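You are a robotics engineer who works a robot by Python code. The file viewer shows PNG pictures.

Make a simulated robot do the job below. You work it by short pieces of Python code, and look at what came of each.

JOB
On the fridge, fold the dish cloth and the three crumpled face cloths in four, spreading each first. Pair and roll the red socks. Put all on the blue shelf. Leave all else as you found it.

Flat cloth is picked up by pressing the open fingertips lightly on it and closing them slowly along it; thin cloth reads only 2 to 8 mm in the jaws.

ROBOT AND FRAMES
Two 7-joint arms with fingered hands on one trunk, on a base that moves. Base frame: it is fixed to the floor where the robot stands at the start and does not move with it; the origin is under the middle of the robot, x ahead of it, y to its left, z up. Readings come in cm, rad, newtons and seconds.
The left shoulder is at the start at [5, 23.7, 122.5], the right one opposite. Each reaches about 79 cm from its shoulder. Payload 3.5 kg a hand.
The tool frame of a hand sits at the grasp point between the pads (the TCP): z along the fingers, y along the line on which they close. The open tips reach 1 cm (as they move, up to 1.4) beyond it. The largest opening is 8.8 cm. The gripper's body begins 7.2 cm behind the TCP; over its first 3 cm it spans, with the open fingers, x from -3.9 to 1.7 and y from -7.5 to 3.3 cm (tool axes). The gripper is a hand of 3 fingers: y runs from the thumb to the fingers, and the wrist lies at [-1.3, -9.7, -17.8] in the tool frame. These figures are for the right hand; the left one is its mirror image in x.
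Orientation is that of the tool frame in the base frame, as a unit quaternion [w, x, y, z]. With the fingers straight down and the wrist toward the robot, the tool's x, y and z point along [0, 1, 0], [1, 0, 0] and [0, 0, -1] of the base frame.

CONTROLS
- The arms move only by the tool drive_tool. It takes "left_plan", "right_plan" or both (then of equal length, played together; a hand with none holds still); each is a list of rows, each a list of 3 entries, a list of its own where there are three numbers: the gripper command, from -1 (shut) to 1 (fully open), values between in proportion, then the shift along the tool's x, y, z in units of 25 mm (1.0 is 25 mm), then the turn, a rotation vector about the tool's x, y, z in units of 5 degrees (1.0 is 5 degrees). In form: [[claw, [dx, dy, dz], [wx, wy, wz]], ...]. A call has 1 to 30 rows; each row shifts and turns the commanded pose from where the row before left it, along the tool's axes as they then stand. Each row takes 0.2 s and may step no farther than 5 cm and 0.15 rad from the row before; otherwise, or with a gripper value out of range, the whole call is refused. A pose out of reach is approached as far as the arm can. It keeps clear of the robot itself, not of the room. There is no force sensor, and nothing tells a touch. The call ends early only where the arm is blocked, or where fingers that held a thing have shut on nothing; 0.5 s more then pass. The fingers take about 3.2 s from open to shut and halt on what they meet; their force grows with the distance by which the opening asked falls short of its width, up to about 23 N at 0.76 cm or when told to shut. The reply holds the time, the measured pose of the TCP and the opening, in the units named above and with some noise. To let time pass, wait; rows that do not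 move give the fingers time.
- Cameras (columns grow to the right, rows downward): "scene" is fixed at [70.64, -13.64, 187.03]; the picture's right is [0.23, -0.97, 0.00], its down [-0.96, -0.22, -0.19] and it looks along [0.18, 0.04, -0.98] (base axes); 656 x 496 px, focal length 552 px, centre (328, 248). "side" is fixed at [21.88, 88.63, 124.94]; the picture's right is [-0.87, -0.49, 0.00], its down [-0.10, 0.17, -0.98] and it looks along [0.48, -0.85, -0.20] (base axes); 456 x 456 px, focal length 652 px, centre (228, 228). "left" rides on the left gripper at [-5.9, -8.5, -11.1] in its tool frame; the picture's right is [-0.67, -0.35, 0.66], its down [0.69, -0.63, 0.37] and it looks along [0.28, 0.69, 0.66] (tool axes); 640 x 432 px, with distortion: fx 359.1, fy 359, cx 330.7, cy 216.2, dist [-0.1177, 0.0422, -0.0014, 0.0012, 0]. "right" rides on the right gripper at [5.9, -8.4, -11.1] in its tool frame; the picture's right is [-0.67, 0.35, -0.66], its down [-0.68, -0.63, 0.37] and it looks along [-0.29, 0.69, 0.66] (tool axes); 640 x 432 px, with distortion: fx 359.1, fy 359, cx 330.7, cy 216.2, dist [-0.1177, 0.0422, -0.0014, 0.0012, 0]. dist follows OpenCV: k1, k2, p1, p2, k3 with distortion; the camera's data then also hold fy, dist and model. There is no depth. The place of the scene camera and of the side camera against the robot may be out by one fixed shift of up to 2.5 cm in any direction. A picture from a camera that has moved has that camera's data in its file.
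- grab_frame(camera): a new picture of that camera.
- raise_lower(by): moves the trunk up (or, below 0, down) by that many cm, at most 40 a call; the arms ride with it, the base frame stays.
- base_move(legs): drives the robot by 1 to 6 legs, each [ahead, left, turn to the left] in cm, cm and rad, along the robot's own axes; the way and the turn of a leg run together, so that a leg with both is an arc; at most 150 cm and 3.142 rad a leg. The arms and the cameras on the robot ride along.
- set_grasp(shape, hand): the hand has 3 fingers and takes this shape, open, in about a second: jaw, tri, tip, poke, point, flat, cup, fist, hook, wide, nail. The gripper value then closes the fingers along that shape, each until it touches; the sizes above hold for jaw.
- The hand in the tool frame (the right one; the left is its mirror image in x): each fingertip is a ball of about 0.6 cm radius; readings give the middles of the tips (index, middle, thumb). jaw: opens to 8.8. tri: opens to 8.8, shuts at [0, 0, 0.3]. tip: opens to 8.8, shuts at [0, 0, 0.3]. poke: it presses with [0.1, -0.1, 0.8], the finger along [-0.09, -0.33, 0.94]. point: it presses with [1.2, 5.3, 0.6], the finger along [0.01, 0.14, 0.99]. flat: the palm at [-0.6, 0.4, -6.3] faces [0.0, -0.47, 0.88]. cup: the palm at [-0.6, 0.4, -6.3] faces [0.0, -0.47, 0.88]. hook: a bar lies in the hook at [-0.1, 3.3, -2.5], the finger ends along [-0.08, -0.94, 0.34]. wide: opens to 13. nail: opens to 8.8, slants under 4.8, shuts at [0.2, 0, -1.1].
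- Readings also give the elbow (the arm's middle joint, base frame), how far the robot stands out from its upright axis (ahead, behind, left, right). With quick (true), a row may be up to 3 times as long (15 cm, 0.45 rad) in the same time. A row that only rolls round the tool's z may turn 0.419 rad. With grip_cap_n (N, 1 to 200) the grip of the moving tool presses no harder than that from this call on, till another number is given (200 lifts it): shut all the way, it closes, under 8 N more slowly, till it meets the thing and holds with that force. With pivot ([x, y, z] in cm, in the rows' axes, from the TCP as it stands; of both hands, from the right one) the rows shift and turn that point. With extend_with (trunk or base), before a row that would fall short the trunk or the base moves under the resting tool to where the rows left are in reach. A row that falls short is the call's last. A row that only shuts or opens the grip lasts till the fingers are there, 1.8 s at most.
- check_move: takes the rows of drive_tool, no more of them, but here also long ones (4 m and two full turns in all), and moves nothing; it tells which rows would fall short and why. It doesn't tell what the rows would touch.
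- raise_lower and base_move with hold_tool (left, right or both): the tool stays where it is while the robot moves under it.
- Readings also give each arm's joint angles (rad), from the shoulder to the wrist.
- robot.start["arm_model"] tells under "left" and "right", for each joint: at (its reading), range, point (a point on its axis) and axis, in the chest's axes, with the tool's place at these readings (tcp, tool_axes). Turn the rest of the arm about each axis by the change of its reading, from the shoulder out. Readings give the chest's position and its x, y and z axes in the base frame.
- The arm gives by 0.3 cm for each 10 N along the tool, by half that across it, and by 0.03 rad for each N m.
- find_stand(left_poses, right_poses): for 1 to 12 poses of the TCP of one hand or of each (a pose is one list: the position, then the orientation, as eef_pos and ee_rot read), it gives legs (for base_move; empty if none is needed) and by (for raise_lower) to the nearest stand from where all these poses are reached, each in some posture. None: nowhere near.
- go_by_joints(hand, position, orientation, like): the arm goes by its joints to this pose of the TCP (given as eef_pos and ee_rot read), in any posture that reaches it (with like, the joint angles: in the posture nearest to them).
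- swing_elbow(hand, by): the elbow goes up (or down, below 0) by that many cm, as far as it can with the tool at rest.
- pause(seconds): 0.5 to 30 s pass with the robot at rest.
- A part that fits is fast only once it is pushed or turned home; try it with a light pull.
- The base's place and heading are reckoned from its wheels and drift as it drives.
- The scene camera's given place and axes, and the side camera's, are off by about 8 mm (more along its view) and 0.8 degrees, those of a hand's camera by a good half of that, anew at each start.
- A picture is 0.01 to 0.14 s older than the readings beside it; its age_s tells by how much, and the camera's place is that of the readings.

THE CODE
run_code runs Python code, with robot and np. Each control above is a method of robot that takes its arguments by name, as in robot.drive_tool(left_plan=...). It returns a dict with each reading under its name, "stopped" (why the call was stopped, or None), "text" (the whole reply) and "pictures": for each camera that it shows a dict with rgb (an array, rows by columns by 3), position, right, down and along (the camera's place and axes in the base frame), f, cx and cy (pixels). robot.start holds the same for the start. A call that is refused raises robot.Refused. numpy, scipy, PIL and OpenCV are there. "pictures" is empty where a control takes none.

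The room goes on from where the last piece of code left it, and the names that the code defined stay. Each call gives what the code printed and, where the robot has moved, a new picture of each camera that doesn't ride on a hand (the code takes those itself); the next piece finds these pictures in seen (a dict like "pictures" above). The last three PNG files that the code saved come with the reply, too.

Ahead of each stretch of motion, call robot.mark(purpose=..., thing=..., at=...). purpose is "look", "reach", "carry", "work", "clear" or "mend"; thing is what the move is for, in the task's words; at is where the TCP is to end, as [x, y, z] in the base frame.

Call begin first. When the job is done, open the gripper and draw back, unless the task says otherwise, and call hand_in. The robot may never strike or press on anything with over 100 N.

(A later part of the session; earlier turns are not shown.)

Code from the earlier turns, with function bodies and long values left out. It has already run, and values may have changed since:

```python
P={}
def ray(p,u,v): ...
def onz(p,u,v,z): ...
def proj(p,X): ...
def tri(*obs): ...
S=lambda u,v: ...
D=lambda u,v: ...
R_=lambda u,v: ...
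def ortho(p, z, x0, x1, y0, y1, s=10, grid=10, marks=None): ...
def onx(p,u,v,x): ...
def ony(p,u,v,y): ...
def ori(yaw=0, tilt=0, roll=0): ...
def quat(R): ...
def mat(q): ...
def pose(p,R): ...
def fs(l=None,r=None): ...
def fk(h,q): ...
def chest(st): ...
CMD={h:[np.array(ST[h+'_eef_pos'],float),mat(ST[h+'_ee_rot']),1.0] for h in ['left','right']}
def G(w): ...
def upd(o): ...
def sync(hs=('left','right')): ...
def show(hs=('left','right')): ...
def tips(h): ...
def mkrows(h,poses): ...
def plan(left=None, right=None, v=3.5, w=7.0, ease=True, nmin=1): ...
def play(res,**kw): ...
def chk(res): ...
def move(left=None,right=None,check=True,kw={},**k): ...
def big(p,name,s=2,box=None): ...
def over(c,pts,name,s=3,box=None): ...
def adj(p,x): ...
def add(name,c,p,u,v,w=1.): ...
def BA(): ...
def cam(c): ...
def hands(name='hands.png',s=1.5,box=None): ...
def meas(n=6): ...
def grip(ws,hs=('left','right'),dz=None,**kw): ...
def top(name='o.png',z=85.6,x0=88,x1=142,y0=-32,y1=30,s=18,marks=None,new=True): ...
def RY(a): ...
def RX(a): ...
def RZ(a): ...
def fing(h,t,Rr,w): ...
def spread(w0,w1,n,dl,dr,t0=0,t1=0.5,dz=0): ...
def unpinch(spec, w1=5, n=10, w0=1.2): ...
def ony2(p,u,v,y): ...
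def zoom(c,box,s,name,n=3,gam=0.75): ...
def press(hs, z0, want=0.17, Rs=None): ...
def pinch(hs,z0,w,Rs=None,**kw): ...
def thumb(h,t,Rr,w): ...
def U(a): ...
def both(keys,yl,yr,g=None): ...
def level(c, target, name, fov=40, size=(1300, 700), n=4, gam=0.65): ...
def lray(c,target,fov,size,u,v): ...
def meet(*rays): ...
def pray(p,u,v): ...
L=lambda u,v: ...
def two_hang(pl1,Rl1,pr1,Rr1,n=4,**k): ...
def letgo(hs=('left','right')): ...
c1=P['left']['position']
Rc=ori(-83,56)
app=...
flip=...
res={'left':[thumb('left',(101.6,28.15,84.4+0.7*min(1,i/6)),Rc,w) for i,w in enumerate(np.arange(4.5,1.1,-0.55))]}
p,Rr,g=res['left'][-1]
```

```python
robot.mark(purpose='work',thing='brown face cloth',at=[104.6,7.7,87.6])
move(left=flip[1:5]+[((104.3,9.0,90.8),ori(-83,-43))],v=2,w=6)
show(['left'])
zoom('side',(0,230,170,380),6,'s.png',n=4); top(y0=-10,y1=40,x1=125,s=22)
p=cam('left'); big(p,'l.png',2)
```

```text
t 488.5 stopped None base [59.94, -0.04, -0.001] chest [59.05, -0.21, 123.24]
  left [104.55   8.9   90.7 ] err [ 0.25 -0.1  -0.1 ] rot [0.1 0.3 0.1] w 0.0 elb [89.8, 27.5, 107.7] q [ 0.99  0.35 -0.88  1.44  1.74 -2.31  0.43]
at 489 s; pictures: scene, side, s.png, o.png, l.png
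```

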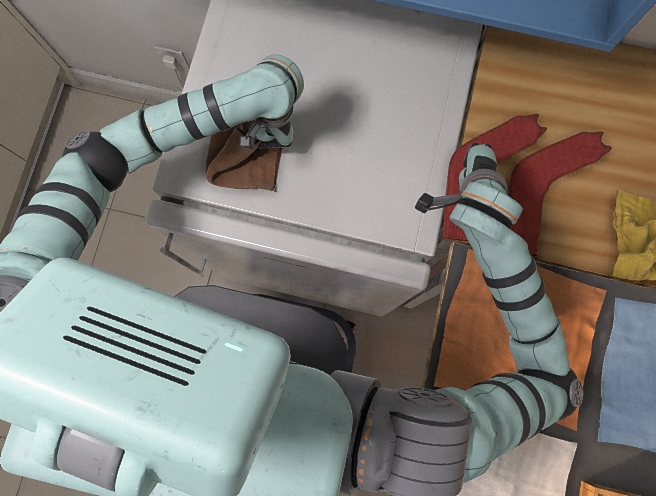

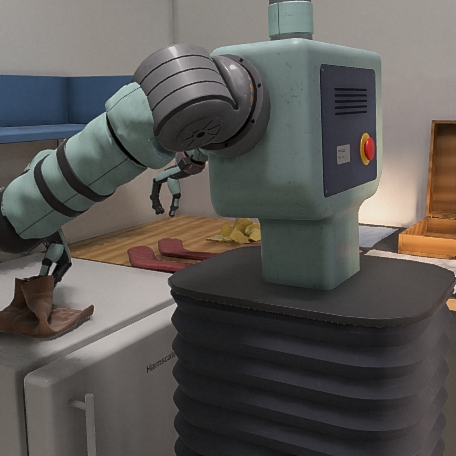

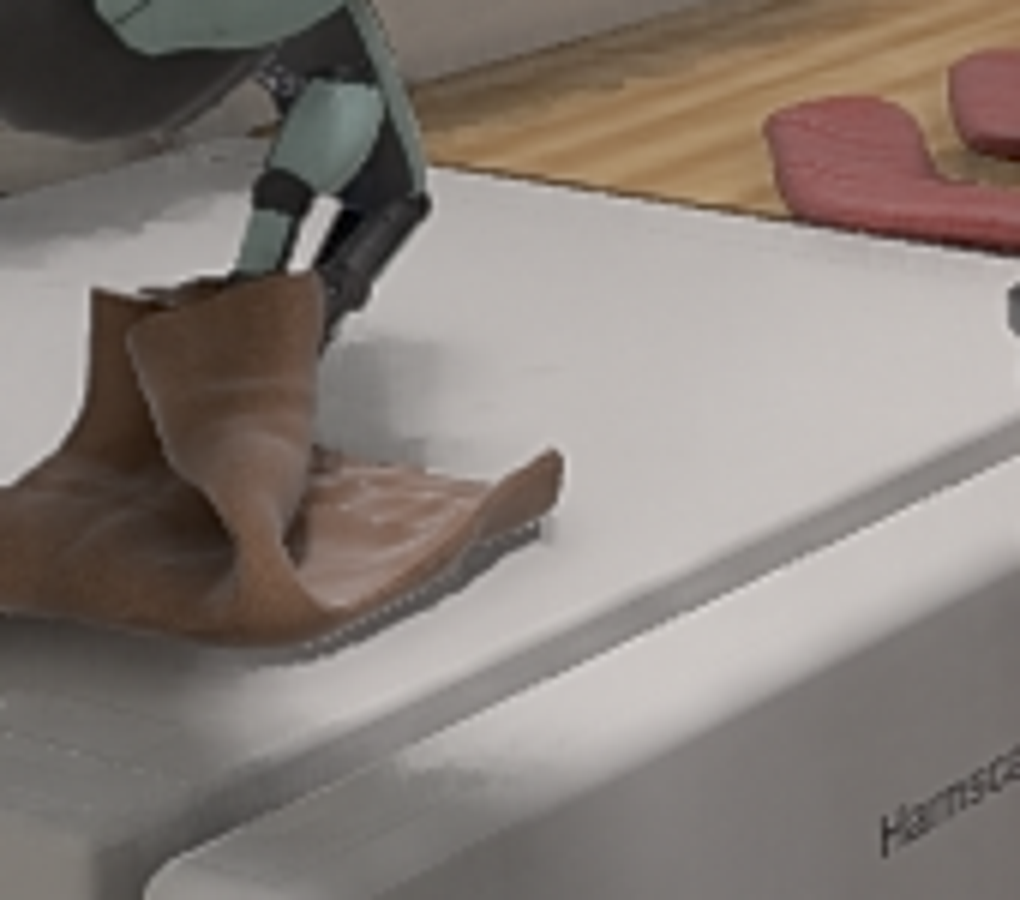

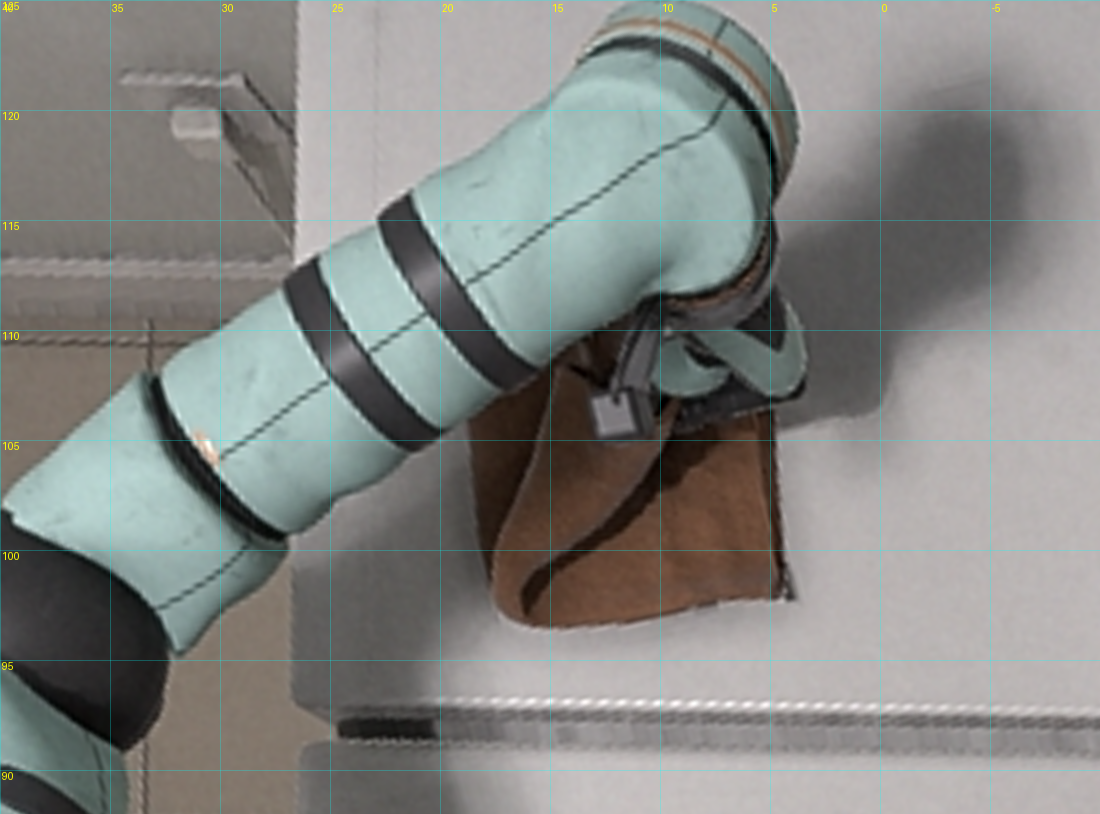

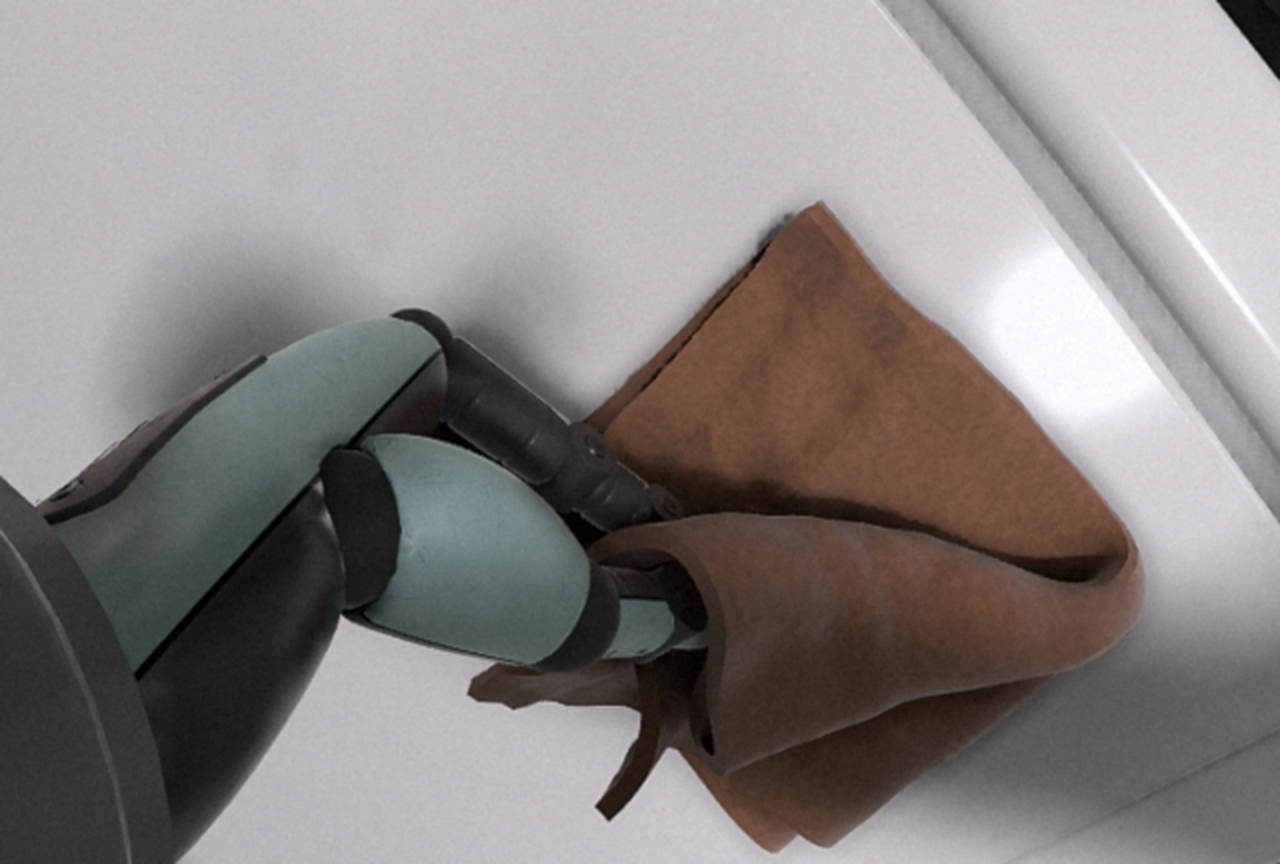

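```python
move(left=[((104.2,7.6,88.9),ori(-83,-64))],v=1.2,w=5)
show(['left'])
zoom('side',(0,230,170,380),6,'s.png',n=4); top(y0=-10,y1=40,x1=125,s=22)
p=cam('left'); big(p,'l.png',2)
```

```text
t 490.4 stopped None base [59.94, -0.04, -0.001] chest [59.04, -0.21, 123.2]
  left [104.4    7.5   88.76] err [ 0.2  -0.1  -0.14] rot [-0.1 -0.   0.4] w 0.0 elb [91.4, 19.8, 110.4] q [ 1.17  0.15 -1.16  1.05  1.83 -2.41  0.54]
at 490 s; pictures: scene, side, s.png, o.png, l.png
```

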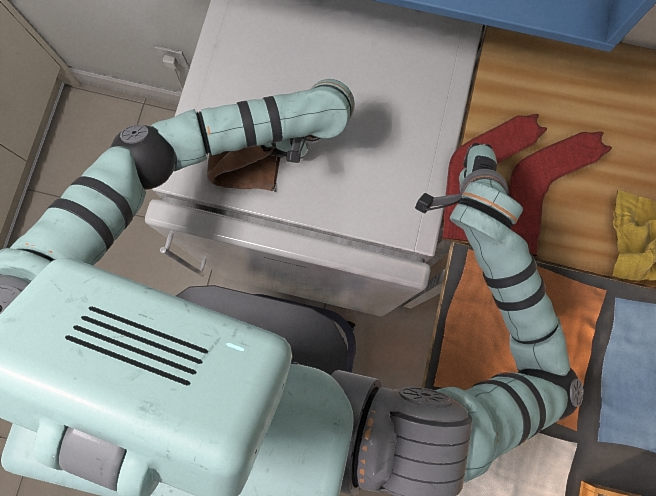

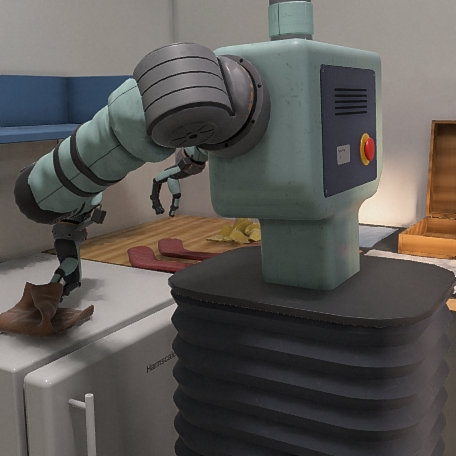

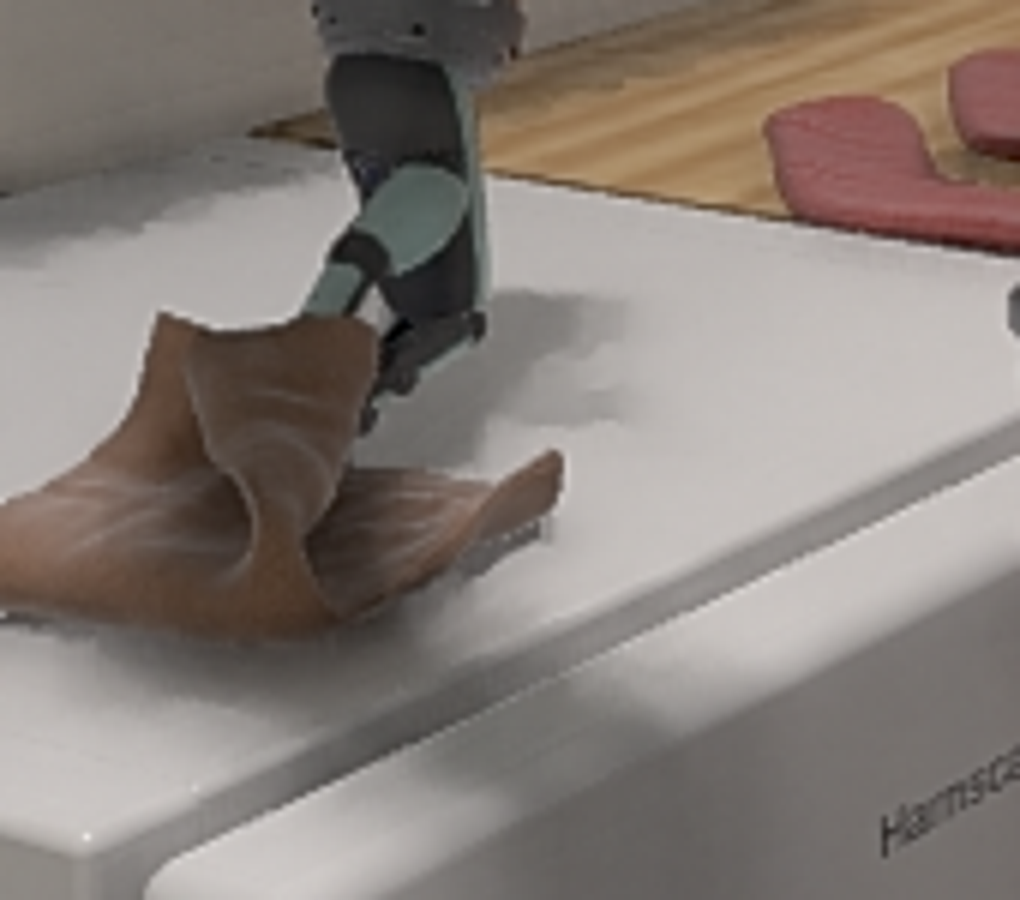

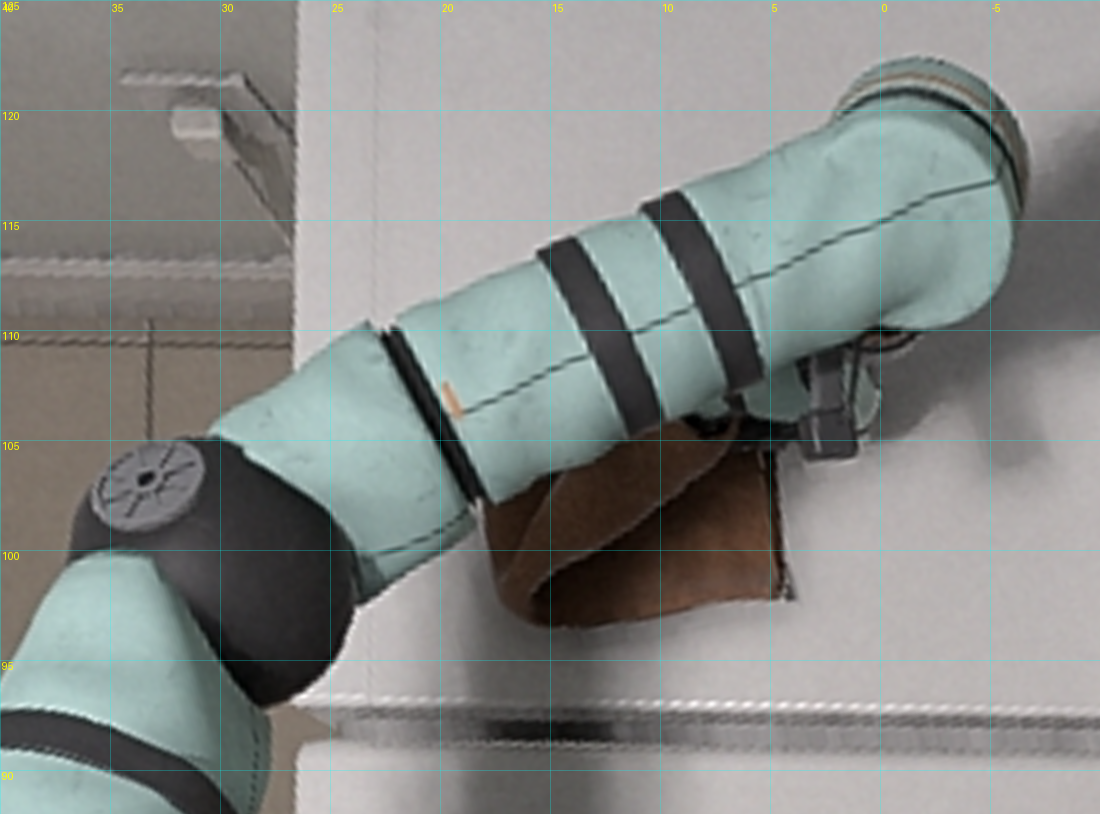

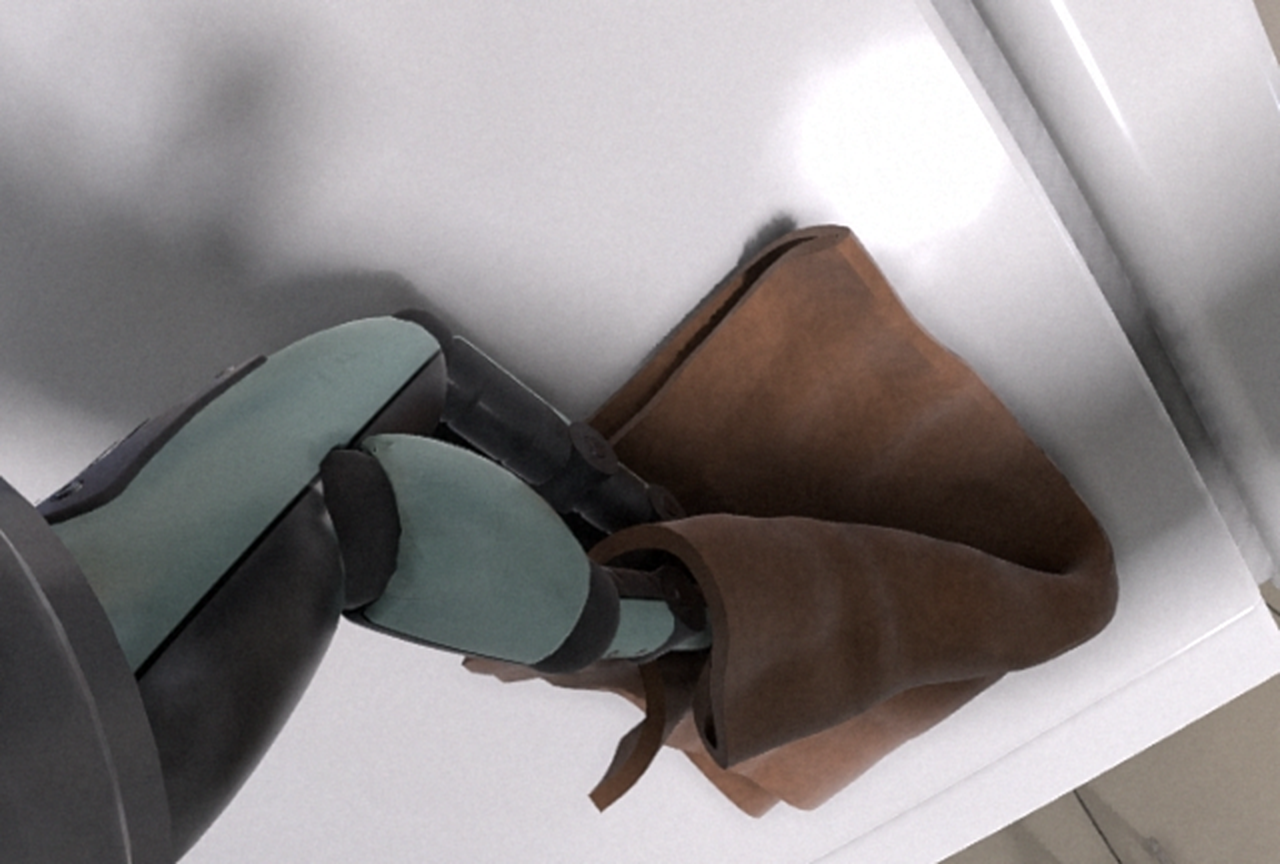

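```python
Rr=CMD['left'][1]; f0=CMD['left'][0]+Rr@np.array([0.2,0.62+0.4,0.32]); print(f0)
res={'left':[fing('left',f0,Rr,w) for w in (1.2,1.8,2.4,3.0,3.6,4.2,4.2)]}
print(chk(res)); play(res,grip_cap_n=200)
show(['left'])
zoom('side',(0,230,170,380),6,'s.png',n=4); top(y0=-10,y1=40,x1=125,s=22)
p=cam('left'); big(p,'l.png',2)
```

```text
[104.42   7.47  87.84]
True
t 492.2 stopped None base [59.94, -0.04, -0.001] chest [59.05, -0.21, 123.22]
  left [104.33   8.23  90.21] err [ 0.22 -0.11 -0.22] rot [0.  0.1 0.4] w 4.14 elb [92.3, 21.1, 111.9] q [ 1.22  0.21 -1.23  1.12  1.93 -2.4   0.58]
at 492 s; pictures: scene, side, s.png, o.png, l.png
```

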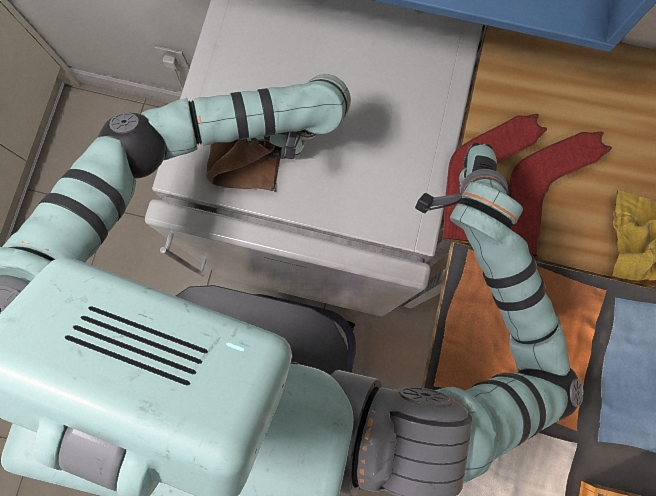

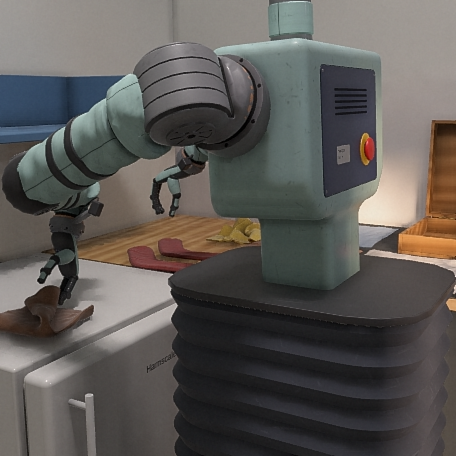

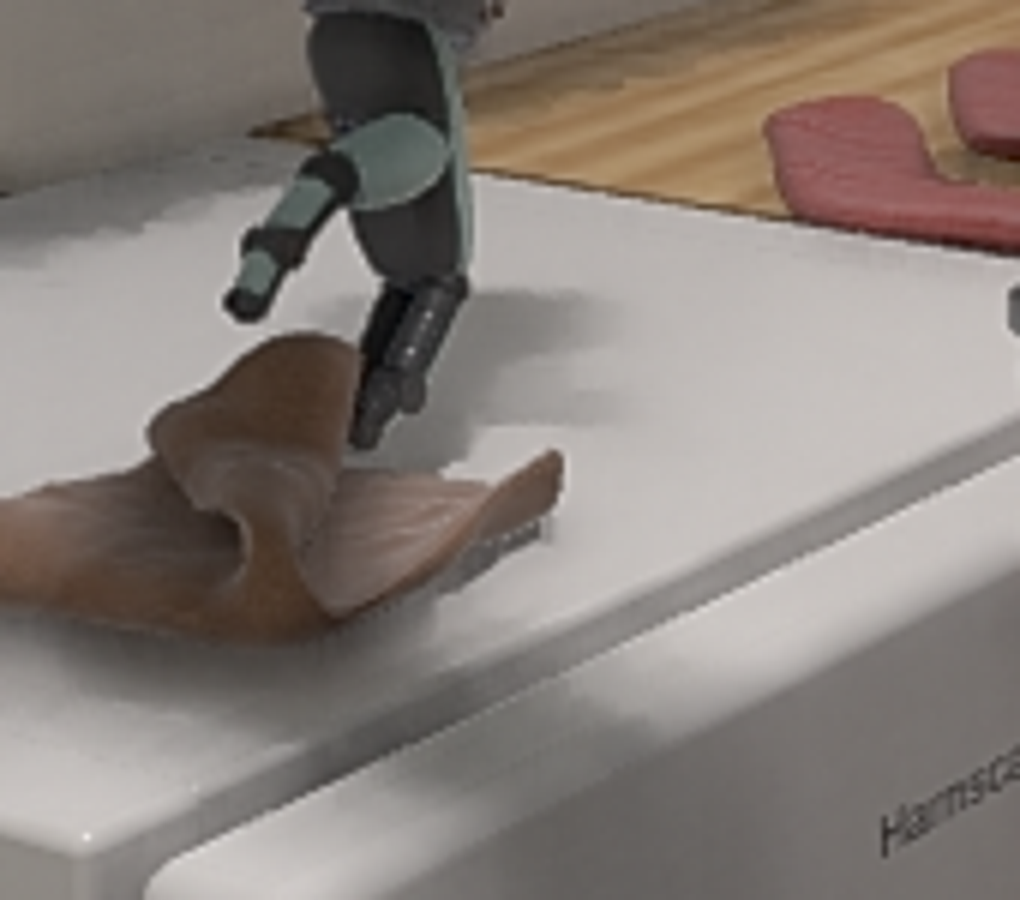

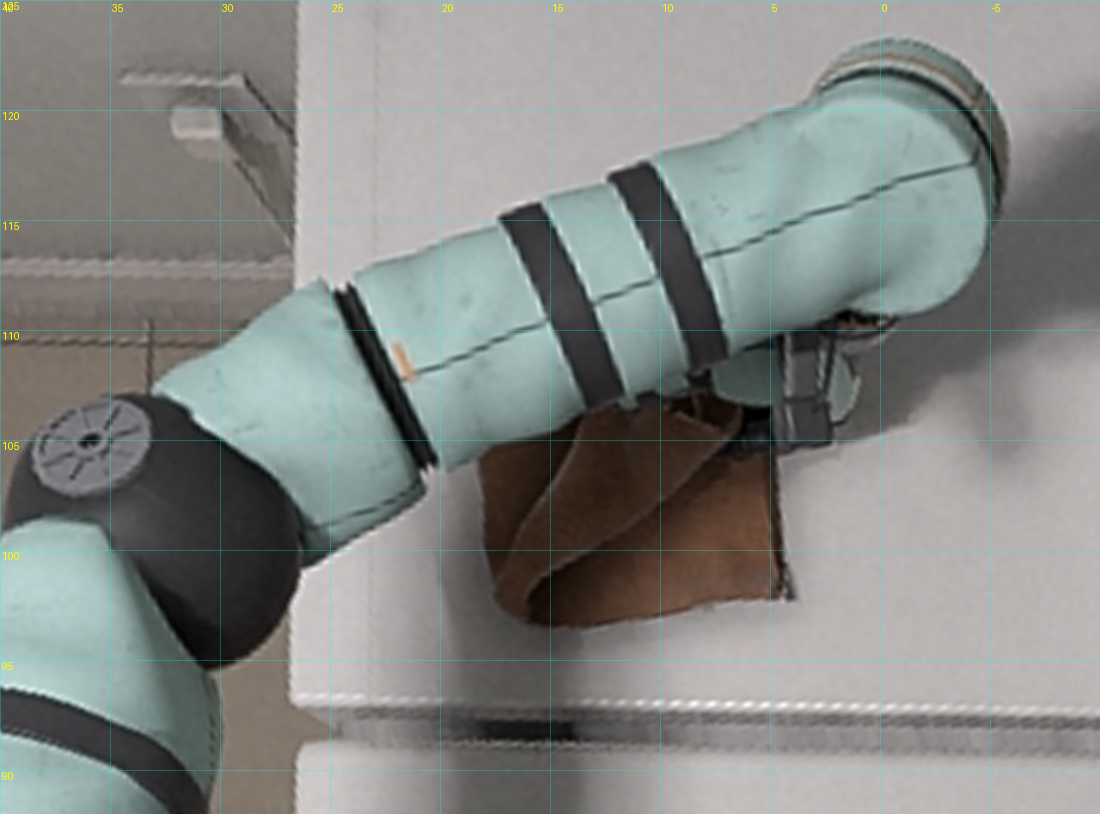

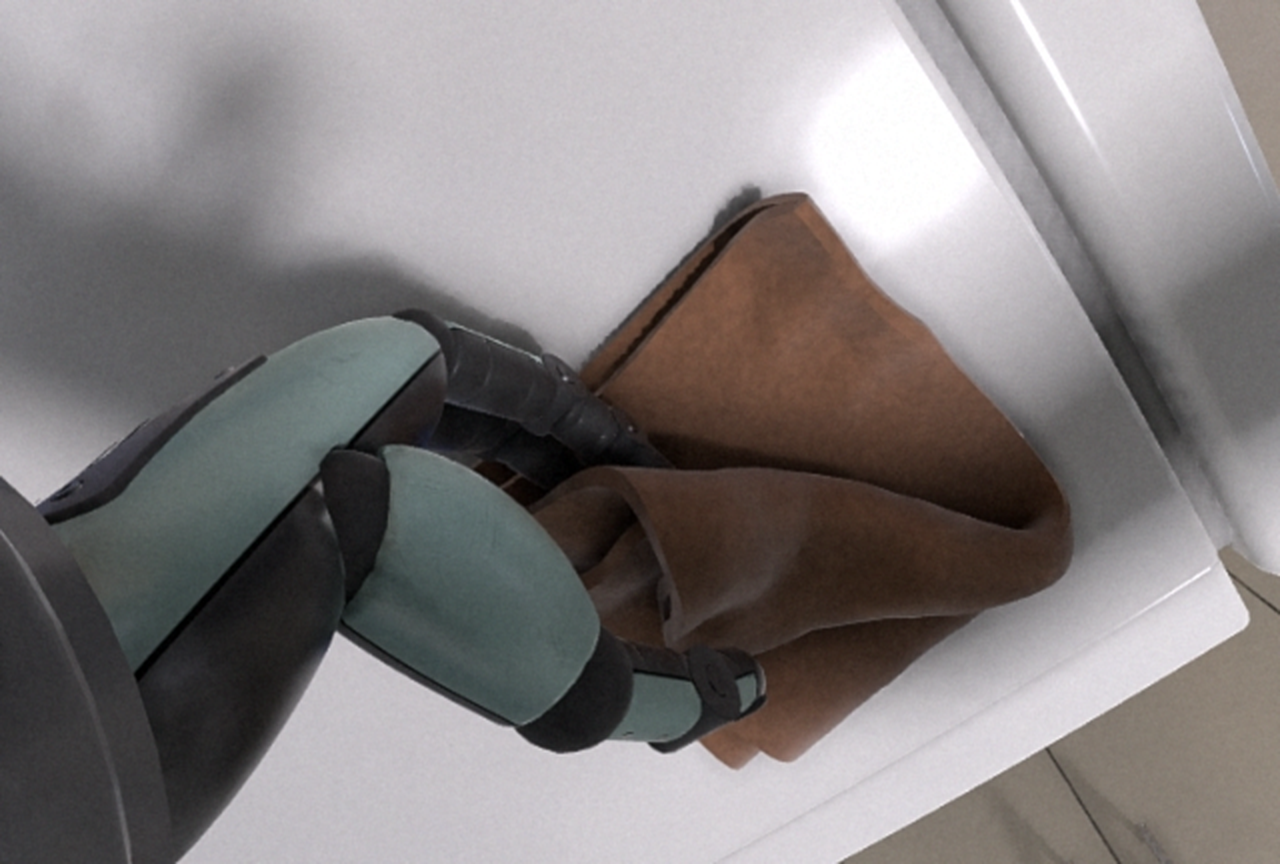

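```python
robot.mark(purpose='mend',thing='brown face cloth',at=[103,5,95])
p0=CMD['left'][0]
move(left=[(p0+np.array([0,-2.5,0.2]),ori(-83,-58)),(p0+np.array([0,-4,2]),ori(-83,-45),G(3)),((103,5,96),ori(-75,-10),G(3))],v=1.8,w=6)
show(['left'])
zoom('side',(0,230,170,380),6,'s.png',n=4); top(y0=-10,y1=40,x1=125,s=22)
p=cam('left'); big(p,'l.png',2)
```

```text
t 495.5 stopped None base [59.94, -0.04, -0.001] chest [59.0, -0.14, 123.27]
  left [103.16   4.95  95.83] err [ 0.16 -0.05 -0.17] rot [-0.  -0.1  0.3] w 2.96 elb [86.6, 33.7, 105.9] q [ 0.82  0.51 -0.67  1.8   1.63 -1.82  0.33]
at 496 s; pictures: scene, side, s.png, o.png, l.png
```

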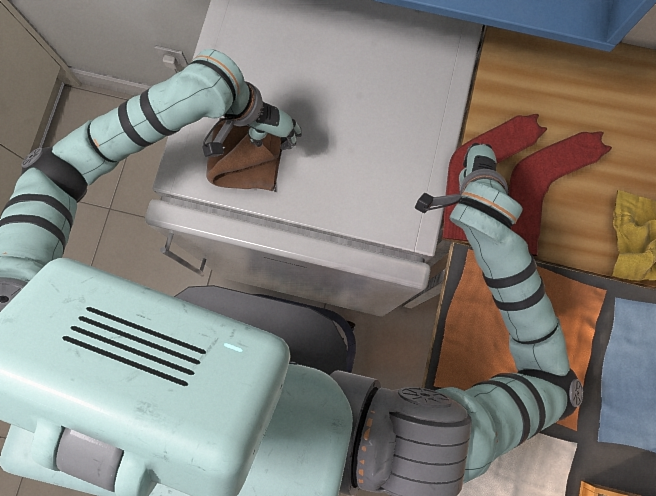

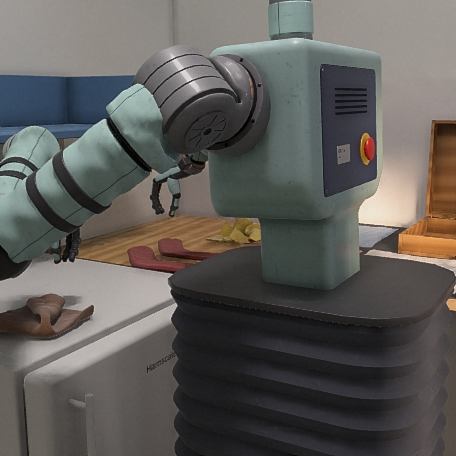

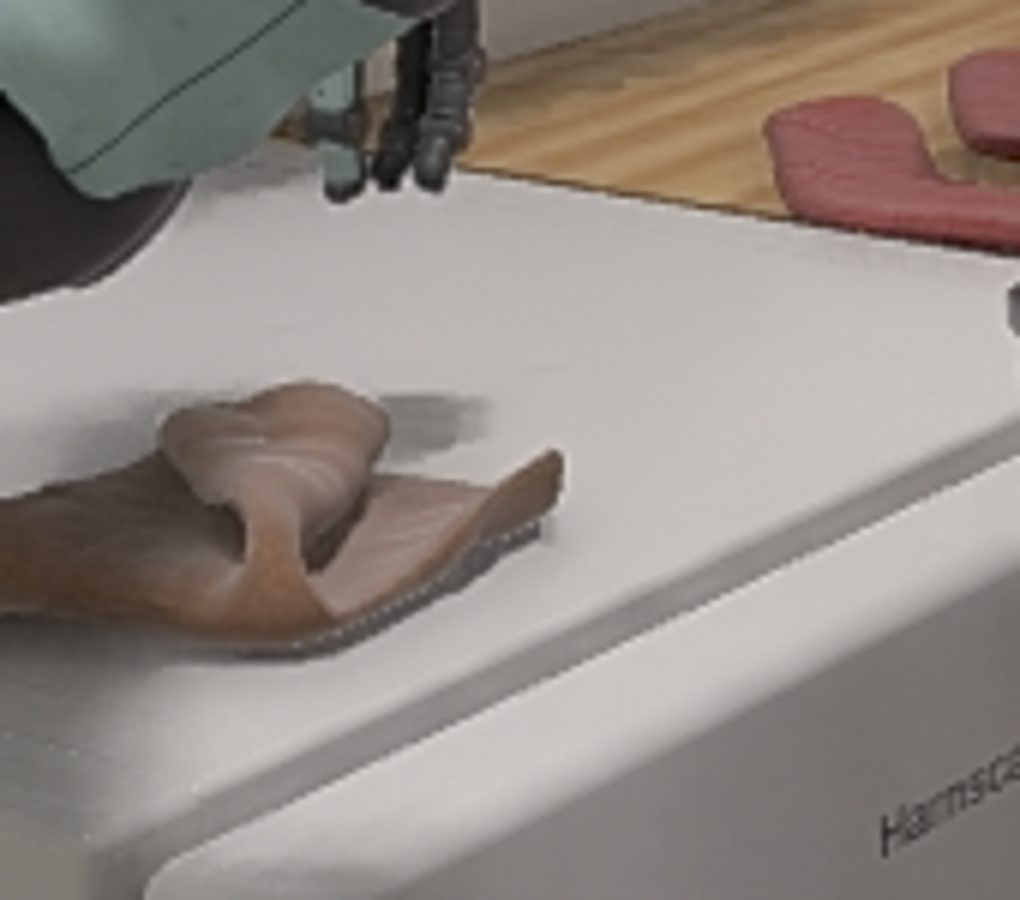

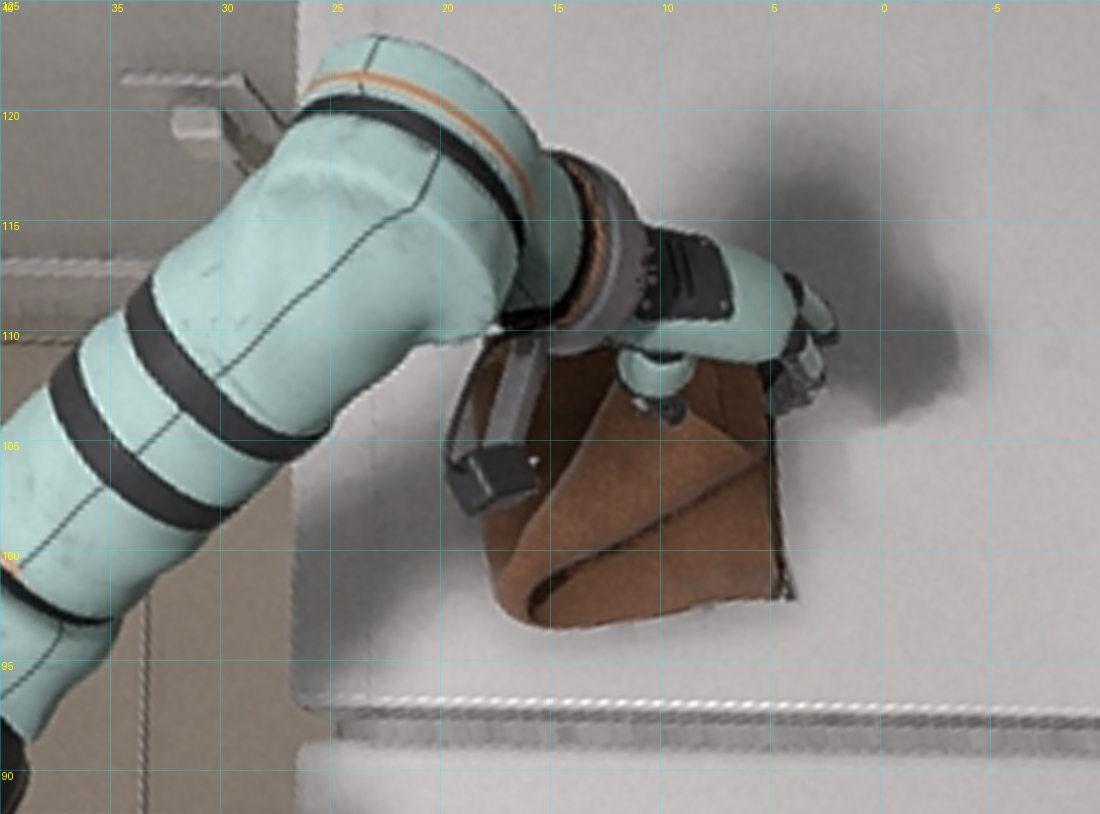

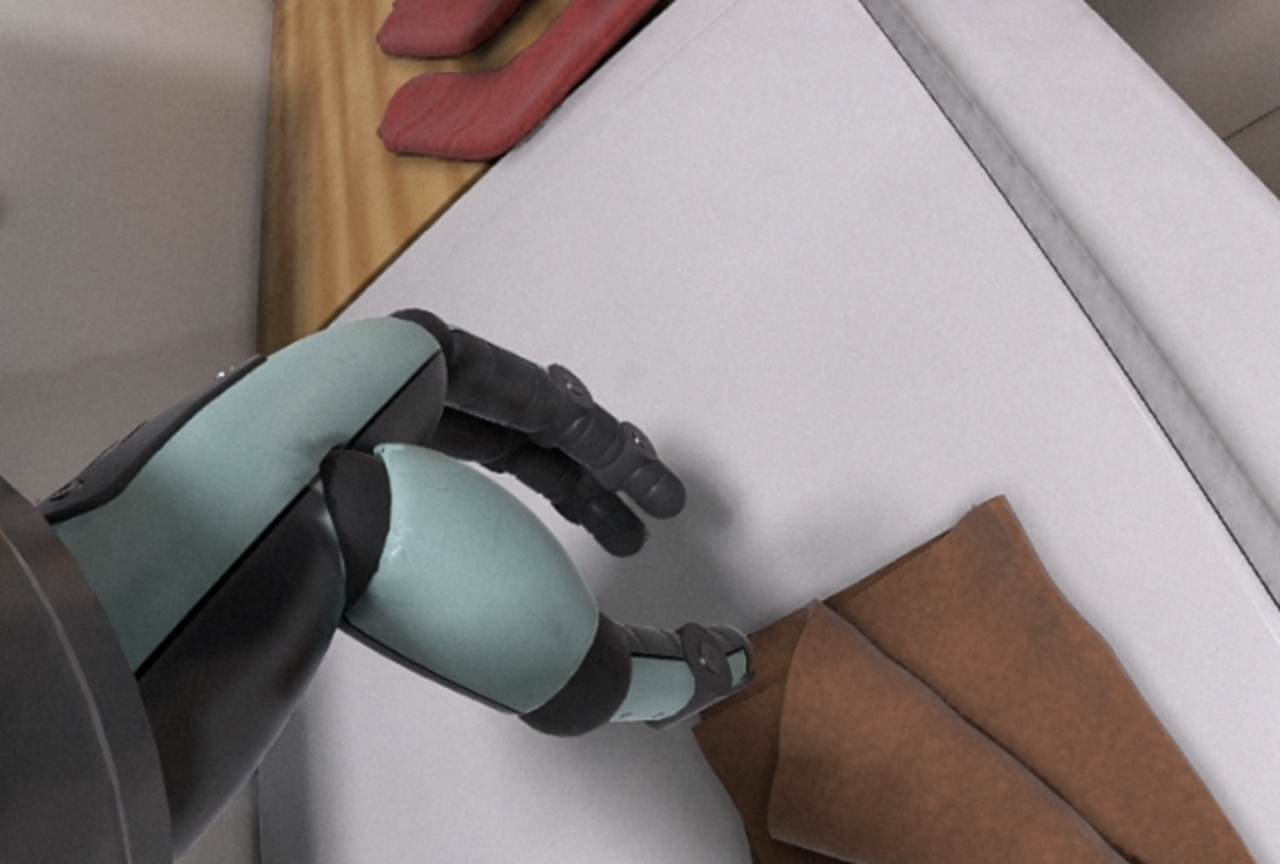

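```python
print('K',meet(pray(P['left'],384.5,418),pray(P['side'],27.0,300.5)))
print('foldend',meet(pray(P['left'],409,300),pray(P['side'],64.5,300.5)))
zoom('scene',(190,105,300,200),10,'z.png',n=6,gam=0.6)
zoom('side',(0,280,110,345),12,'s.png',n=8,gam=0.6)
```

```text
K (array([106.76,  10.78,  89.08]), [0.12, 0.12])
foldend (array([103.35,   5.09,  88.02]), [0.16, 0.16])
at 496 s; pictures: z.png, s.png
```

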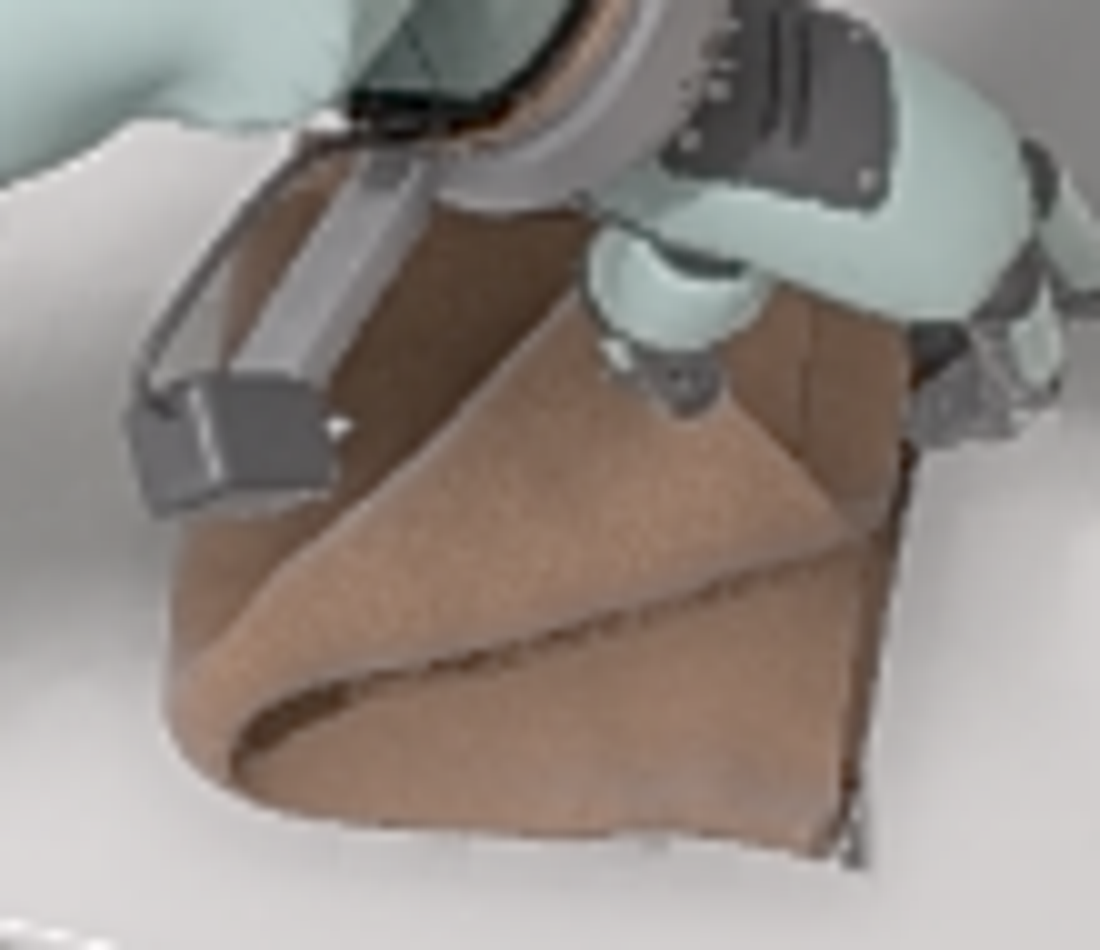

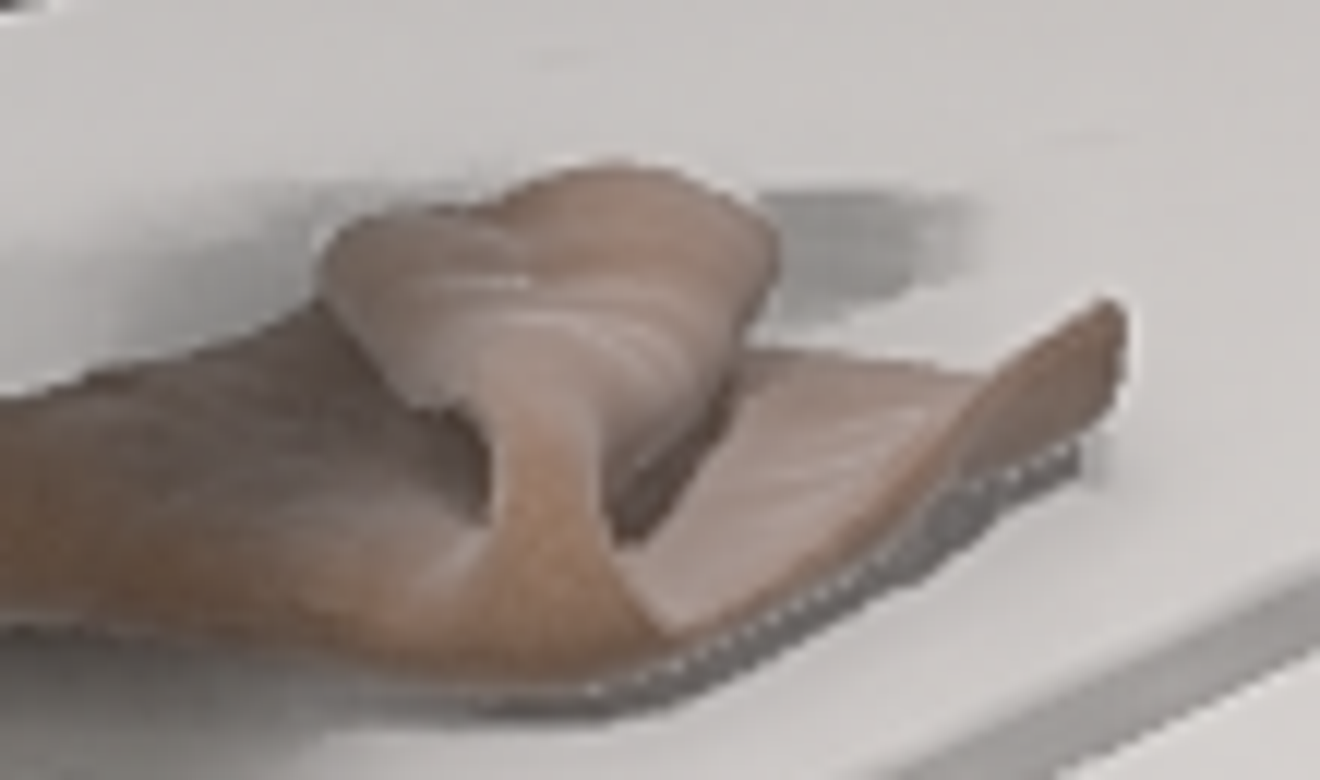

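```python
Rh=ori(-95,50)
move(left=[((105.5,10,95),ori(-88,22),G(4.5)),thumb('left',(106.8,15.5,89.3),Rh,4.5),thumb('left',(106.3,13.3,87.9),Rh,4.5),thumb('left',(105.6,10.3,87.7),Rh,4.5)],v=2,w=7)
level('left',(105,10,88),'l0.png',fov=60,size=(1100,650))
move(left=[thumb('left',(105,9.7,90.2),Rh,4.5),thumb('left',(102.9,8.5,91.8),ori(-92,45),4.5),thumb('left',(100,7,91.7),ori(-88,40),4.5),thumb('left',(97.3,5.6,91),ori(-85,35),4.5)],v=1.5,w=5)
show(['left'])
zoom('side',(0,230,170,380),6,'s.png',n=4); top(y0=-10,y1=40,x1=125,s=22)
```

```text
t 501.2 stopped None base [59.94, -0.04, -0.001] chest [58.96, -0.13, 123.18]
  left [97.68  3.27 92.57] err [ 0.18 -0.07 -0.2 ] rot [-0.1  0.3  0.1] w 4.46 elb [71.3, 32.1, 95.1] q [ 0.23  0.31 -0.27  1.84  1.87 -1.45 -0.65]
at 501 s; pictures: scene, side, l0.png, s.png, o.png
```

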